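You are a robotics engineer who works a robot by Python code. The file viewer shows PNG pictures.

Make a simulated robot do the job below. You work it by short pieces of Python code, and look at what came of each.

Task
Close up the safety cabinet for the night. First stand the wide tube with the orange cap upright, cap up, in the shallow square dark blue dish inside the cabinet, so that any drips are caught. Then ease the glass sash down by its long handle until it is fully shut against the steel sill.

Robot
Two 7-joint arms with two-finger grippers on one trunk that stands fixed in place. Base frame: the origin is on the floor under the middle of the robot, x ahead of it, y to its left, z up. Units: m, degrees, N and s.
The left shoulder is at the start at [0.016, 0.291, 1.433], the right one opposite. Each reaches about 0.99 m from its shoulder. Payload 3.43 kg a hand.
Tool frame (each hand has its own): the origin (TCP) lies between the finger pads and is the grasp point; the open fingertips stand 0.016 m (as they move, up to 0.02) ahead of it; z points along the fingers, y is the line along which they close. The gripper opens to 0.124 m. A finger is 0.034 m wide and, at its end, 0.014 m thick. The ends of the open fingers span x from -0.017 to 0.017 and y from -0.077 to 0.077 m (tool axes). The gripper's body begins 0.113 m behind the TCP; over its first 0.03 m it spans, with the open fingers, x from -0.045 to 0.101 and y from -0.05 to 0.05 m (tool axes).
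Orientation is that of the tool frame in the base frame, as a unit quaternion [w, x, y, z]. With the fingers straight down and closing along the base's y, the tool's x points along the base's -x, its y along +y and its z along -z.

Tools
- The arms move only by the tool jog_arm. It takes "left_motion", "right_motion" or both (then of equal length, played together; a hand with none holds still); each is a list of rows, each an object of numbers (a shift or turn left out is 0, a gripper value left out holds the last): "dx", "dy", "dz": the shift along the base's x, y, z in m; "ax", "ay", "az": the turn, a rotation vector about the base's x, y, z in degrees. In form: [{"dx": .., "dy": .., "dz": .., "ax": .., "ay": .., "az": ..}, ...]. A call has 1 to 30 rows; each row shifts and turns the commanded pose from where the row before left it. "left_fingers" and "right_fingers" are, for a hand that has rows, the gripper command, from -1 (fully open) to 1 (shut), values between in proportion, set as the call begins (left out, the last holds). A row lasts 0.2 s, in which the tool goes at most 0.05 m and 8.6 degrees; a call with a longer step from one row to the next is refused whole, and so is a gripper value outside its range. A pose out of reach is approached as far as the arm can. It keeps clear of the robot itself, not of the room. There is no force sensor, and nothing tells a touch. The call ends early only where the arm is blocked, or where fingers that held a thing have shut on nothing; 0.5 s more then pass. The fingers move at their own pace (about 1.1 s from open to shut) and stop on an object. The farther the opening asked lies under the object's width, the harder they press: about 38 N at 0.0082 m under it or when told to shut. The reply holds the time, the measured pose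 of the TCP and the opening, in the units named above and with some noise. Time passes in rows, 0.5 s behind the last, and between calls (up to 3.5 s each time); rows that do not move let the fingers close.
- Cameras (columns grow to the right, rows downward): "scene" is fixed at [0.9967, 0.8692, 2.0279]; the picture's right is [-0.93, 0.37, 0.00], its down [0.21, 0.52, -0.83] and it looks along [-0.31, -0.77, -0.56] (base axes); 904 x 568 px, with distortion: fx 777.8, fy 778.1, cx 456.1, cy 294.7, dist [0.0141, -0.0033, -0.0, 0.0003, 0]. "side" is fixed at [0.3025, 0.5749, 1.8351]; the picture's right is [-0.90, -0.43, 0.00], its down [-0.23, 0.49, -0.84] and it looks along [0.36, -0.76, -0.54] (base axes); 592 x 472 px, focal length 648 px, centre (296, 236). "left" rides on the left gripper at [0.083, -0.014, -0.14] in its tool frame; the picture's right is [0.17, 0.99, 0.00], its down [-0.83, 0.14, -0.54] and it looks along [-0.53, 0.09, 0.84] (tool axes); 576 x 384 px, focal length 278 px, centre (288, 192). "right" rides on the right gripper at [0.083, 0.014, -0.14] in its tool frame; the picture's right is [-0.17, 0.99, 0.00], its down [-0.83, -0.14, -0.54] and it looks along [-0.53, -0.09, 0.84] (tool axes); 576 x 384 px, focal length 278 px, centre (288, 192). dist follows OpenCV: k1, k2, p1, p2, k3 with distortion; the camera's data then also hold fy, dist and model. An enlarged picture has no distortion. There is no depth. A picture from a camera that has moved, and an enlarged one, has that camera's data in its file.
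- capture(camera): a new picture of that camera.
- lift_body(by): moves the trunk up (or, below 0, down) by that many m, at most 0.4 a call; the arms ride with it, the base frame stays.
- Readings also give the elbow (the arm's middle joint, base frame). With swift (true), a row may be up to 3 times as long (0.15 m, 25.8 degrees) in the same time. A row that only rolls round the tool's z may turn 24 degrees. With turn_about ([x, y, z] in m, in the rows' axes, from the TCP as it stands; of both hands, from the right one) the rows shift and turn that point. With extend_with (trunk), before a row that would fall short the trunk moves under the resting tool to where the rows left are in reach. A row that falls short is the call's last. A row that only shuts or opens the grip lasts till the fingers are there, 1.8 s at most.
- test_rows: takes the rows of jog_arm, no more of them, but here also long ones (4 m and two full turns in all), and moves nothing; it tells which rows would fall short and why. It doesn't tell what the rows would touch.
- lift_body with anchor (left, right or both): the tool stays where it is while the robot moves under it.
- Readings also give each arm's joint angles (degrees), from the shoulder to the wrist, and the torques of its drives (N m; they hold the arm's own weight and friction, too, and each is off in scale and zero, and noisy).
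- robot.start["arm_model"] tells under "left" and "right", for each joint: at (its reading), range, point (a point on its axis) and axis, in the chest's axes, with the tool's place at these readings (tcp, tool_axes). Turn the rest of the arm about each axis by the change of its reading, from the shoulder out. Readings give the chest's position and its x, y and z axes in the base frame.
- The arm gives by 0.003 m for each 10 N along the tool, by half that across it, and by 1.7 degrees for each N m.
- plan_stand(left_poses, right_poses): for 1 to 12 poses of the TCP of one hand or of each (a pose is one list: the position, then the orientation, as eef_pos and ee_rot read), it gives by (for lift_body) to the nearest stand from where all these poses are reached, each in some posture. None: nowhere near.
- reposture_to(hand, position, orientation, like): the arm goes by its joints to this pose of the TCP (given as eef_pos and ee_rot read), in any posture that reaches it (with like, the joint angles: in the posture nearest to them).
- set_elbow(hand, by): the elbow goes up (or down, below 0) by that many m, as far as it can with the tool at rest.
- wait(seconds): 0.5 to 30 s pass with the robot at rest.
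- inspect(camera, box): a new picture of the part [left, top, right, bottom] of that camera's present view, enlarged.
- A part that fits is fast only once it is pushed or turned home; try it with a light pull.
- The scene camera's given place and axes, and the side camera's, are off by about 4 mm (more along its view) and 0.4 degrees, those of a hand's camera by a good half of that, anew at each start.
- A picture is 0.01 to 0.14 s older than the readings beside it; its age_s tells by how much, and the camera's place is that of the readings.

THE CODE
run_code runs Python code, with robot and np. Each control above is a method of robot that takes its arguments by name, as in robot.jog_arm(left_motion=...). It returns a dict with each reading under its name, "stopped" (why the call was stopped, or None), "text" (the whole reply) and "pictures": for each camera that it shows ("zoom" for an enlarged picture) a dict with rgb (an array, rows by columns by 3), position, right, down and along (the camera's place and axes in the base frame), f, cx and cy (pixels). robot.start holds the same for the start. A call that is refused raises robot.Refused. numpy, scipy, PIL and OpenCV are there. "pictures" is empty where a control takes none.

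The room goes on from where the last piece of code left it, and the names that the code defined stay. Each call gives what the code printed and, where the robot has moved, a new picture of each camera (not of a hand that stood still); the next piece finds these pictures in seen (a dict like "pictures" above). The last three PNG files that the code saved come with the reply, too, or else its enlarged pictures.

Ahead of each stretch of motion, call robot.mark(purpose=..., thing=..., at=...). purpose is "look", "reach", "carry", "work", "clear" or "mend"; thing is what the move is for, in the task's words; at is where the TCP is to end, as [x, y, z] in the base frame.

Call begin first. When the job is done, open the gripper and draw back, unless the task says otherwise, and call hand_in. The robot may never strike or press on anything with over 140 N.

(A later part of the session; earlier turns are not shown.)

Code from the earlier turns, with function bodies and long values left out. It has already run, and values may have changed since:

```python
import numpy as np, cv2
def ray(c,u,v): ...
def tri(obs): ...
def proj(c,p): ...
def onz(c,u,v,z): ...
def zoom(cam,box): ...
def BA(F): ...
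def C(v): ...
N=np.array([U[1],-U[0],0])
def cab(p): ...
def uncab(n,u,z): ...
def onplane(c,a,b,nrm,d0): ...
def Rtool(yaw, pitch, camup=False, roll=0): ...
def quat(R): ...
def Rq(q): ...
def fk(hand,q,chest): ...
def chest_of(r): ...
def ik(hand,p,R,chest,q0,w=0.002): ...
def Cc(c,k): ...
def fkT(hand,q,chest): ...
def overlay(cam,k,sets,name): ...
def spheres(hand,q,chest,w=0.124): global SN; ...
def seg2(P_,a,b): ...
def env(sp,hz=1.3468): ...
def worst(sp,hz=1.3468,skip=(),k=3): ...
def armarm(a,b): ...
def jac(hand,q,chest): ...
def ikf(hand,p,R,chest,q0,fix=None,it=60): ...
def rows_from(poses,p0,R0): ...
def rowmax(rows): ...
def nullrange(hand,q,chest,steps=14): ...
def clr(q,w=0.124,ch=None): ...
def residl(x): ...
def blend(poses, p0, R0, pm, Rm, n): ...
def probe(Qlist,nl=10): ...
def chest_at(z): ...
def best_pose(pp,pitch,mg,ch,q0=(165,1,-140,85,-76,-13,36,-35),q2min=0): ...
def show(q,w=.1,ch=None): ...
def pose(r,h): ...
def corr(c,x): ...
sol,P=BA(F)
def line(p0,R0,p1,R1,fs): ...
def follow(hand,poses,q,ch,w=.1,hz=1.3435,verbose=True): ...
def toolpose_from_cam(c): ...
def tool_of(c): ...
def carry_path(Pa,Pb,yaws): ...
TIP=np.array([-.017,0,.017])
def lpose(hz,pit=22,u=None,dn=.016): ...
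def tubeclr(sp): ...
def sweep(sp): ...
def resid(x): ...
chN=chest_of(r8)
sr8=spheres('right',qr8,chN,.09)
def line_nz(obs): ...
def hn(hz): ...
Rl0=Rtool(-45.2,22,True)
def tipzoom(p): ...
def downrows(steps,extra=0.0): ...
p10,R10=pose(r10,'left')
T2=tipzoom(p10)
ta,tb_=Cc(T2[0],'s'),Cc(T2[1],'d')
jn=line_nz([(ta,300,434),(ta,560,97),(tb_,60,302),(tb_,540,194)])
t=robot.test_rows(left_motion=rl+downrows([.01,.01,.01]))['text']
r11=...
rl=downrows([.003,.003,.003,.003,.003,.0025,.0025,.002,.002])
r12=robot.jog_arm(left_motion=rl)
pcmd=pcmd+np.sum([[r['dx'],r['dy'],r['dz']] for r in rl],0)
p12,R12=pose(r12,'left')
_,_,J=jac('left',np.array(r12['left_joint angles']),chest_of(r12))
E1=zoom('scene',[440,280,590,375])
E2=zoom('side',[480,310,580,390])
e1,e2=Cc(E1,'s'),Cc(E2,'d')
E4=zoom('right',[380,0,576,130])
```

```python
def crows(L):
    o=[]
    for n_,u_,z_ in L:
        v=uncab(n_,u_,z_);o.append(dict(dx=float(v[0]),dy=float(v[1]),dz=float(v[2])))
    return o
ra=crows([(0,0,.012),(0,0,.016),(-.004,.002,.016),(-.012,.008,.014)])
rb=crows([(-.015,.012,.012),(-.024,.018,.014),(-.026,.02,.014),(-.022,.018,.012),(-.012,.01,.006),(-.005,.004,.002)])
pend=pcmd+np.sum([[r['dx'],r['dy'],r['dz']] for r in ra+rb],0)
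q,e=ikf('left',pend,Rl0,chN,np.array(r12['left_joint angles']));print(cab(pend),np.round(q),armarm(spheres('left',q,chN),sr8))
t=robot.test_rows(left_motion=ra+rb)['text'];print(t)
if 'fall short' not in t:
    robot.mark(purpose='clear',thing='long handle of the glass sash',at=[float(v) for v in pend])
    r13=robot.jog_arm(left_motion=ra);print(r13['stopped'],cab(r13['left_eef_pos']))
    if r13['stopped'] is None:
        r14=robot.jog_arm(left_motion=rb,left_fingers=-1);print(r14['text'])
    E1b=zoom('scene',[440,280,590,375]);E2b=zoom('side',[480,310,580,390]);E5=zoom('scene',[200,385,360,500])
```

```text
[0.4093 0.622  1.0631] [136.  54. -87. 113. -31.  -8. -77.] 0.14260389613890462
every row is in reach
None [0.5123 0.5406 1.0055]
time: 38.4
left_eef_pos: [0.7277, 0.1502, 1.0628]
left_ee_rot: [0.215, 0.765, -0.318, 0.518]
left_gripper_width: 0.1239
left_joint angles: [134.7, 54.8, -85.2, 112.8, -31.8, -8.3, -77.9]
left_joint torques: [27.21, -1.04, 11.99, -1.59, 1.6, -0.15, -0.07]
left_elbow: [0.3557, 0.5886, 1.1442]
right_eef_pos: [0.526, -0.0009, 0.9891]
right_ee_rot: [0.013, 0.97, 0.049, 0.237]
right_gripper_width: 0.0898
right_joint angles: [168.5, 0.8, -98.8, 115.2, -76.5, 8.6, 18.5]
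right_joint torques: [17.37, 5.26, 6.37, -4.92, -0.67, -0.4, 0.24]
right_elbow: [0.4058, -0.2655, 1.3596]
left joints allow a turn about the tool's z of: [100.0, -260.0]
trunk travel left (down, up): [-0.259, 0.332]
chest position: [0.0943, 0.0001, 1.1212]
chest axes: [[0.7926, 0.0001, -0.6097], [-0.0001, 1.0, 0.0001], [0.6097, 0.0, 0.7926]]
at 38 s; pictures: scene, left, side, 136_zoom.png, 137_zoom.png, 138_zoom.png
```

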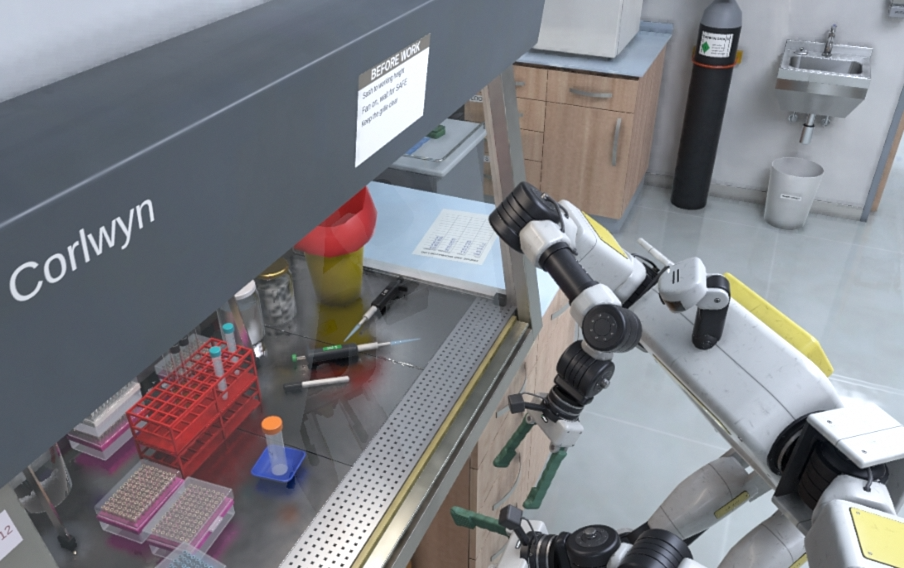

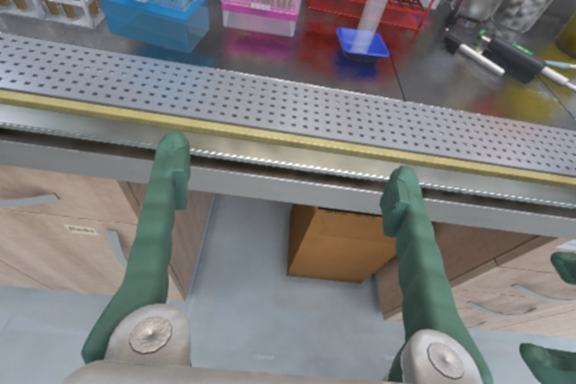

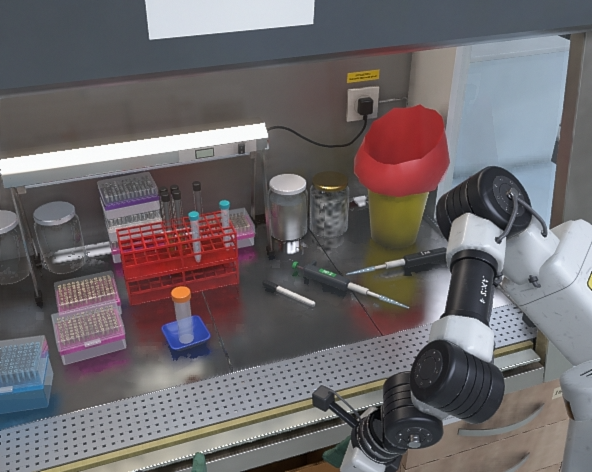

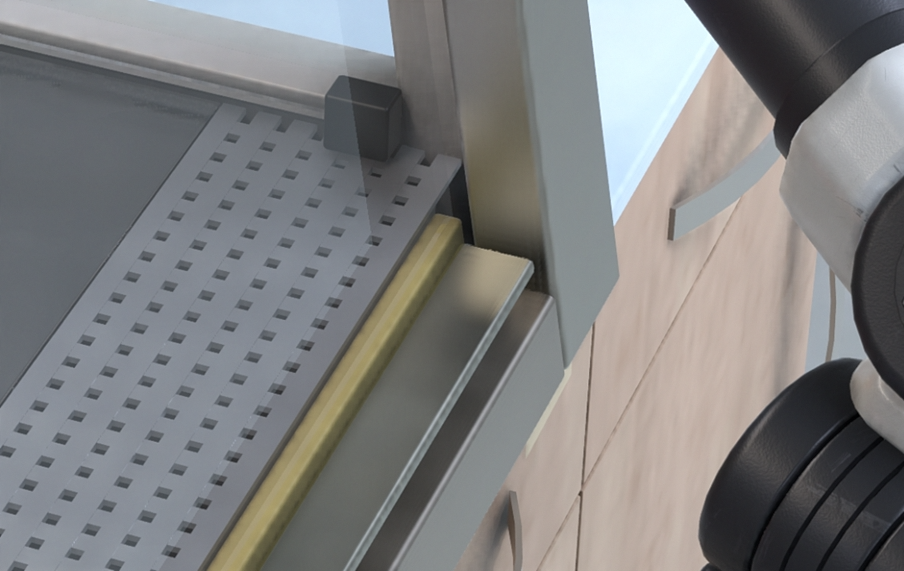

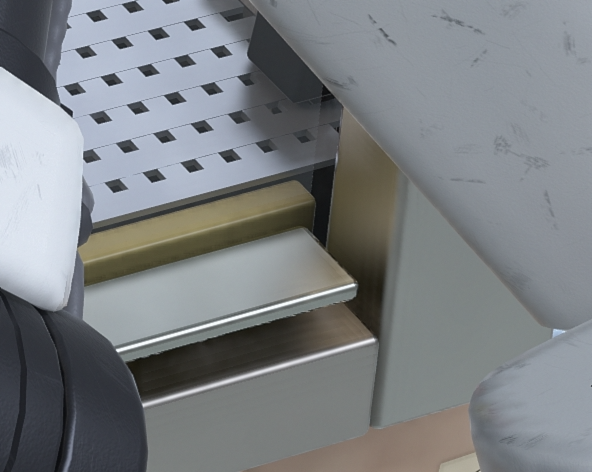

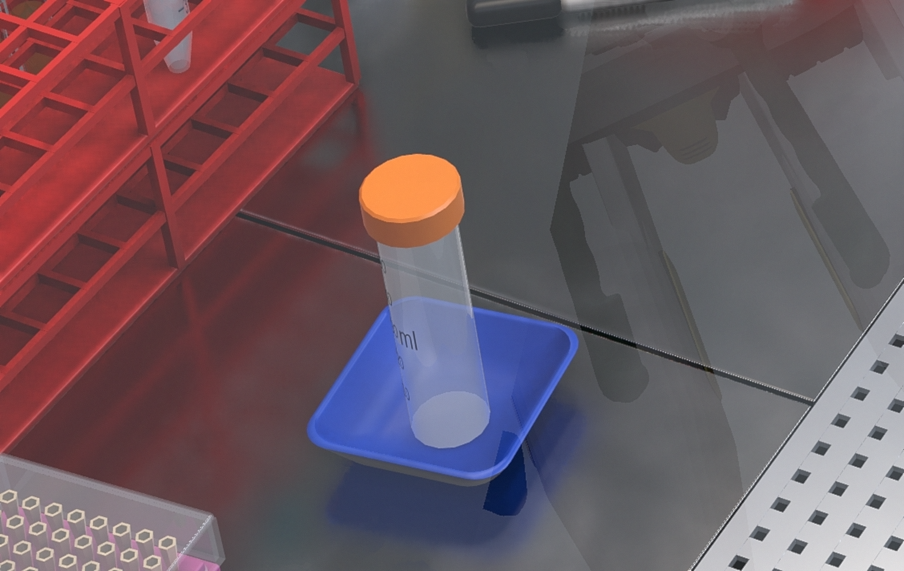

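```python
E6=zoom('side',[125,265,250,365]);e5,e6=Cc(E5,'s'),Cc(E6,'d')
b=tri([(e5,451,419),(e6,290.5,347.5)]);c_=tri([(e5,410,186),(e6,264.5,128)]);v=c_[0]-b[0]
print(b,c_,'tilt',np.degrees(np.arctan2(np.hypot(*v[:2]),v[2])),'off centre',np.linalg.norm(b[0][:2]-[.9185,-.2073]))
print(worst(spheres('right',np.array(r14['right_joint angles']),chest_of(r14),.09),.947),worst(spheres('left',np.array(r14['left_joint angles']),chest_of(r14)),.947))
```

```text
(array([ 0.918 , -0.2062,  0.961 ]), [0.0001, 0.0001]) (array([ 0.9179, -0.2066,  1.0778]), [0.0, 0.0]) tilt 0.19982851938498192 off centre 0.0012423764406423524
[('elbow/glass', 0.058), ('finger/sill', 0.093), ('finger/handle', 0.102)] [('finger/handle', 0.145), ('finger/sill', 0.146), ('finger/glass', 0.146)]
at 38 s; pictures: 140_zoom.png
```

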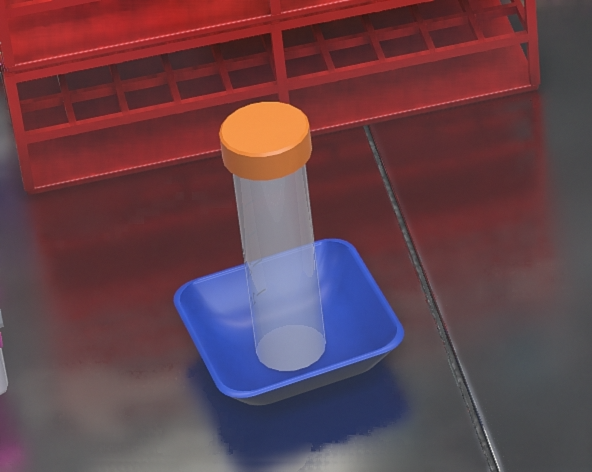

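Request:
hand_in()

```text
Handed in.
```

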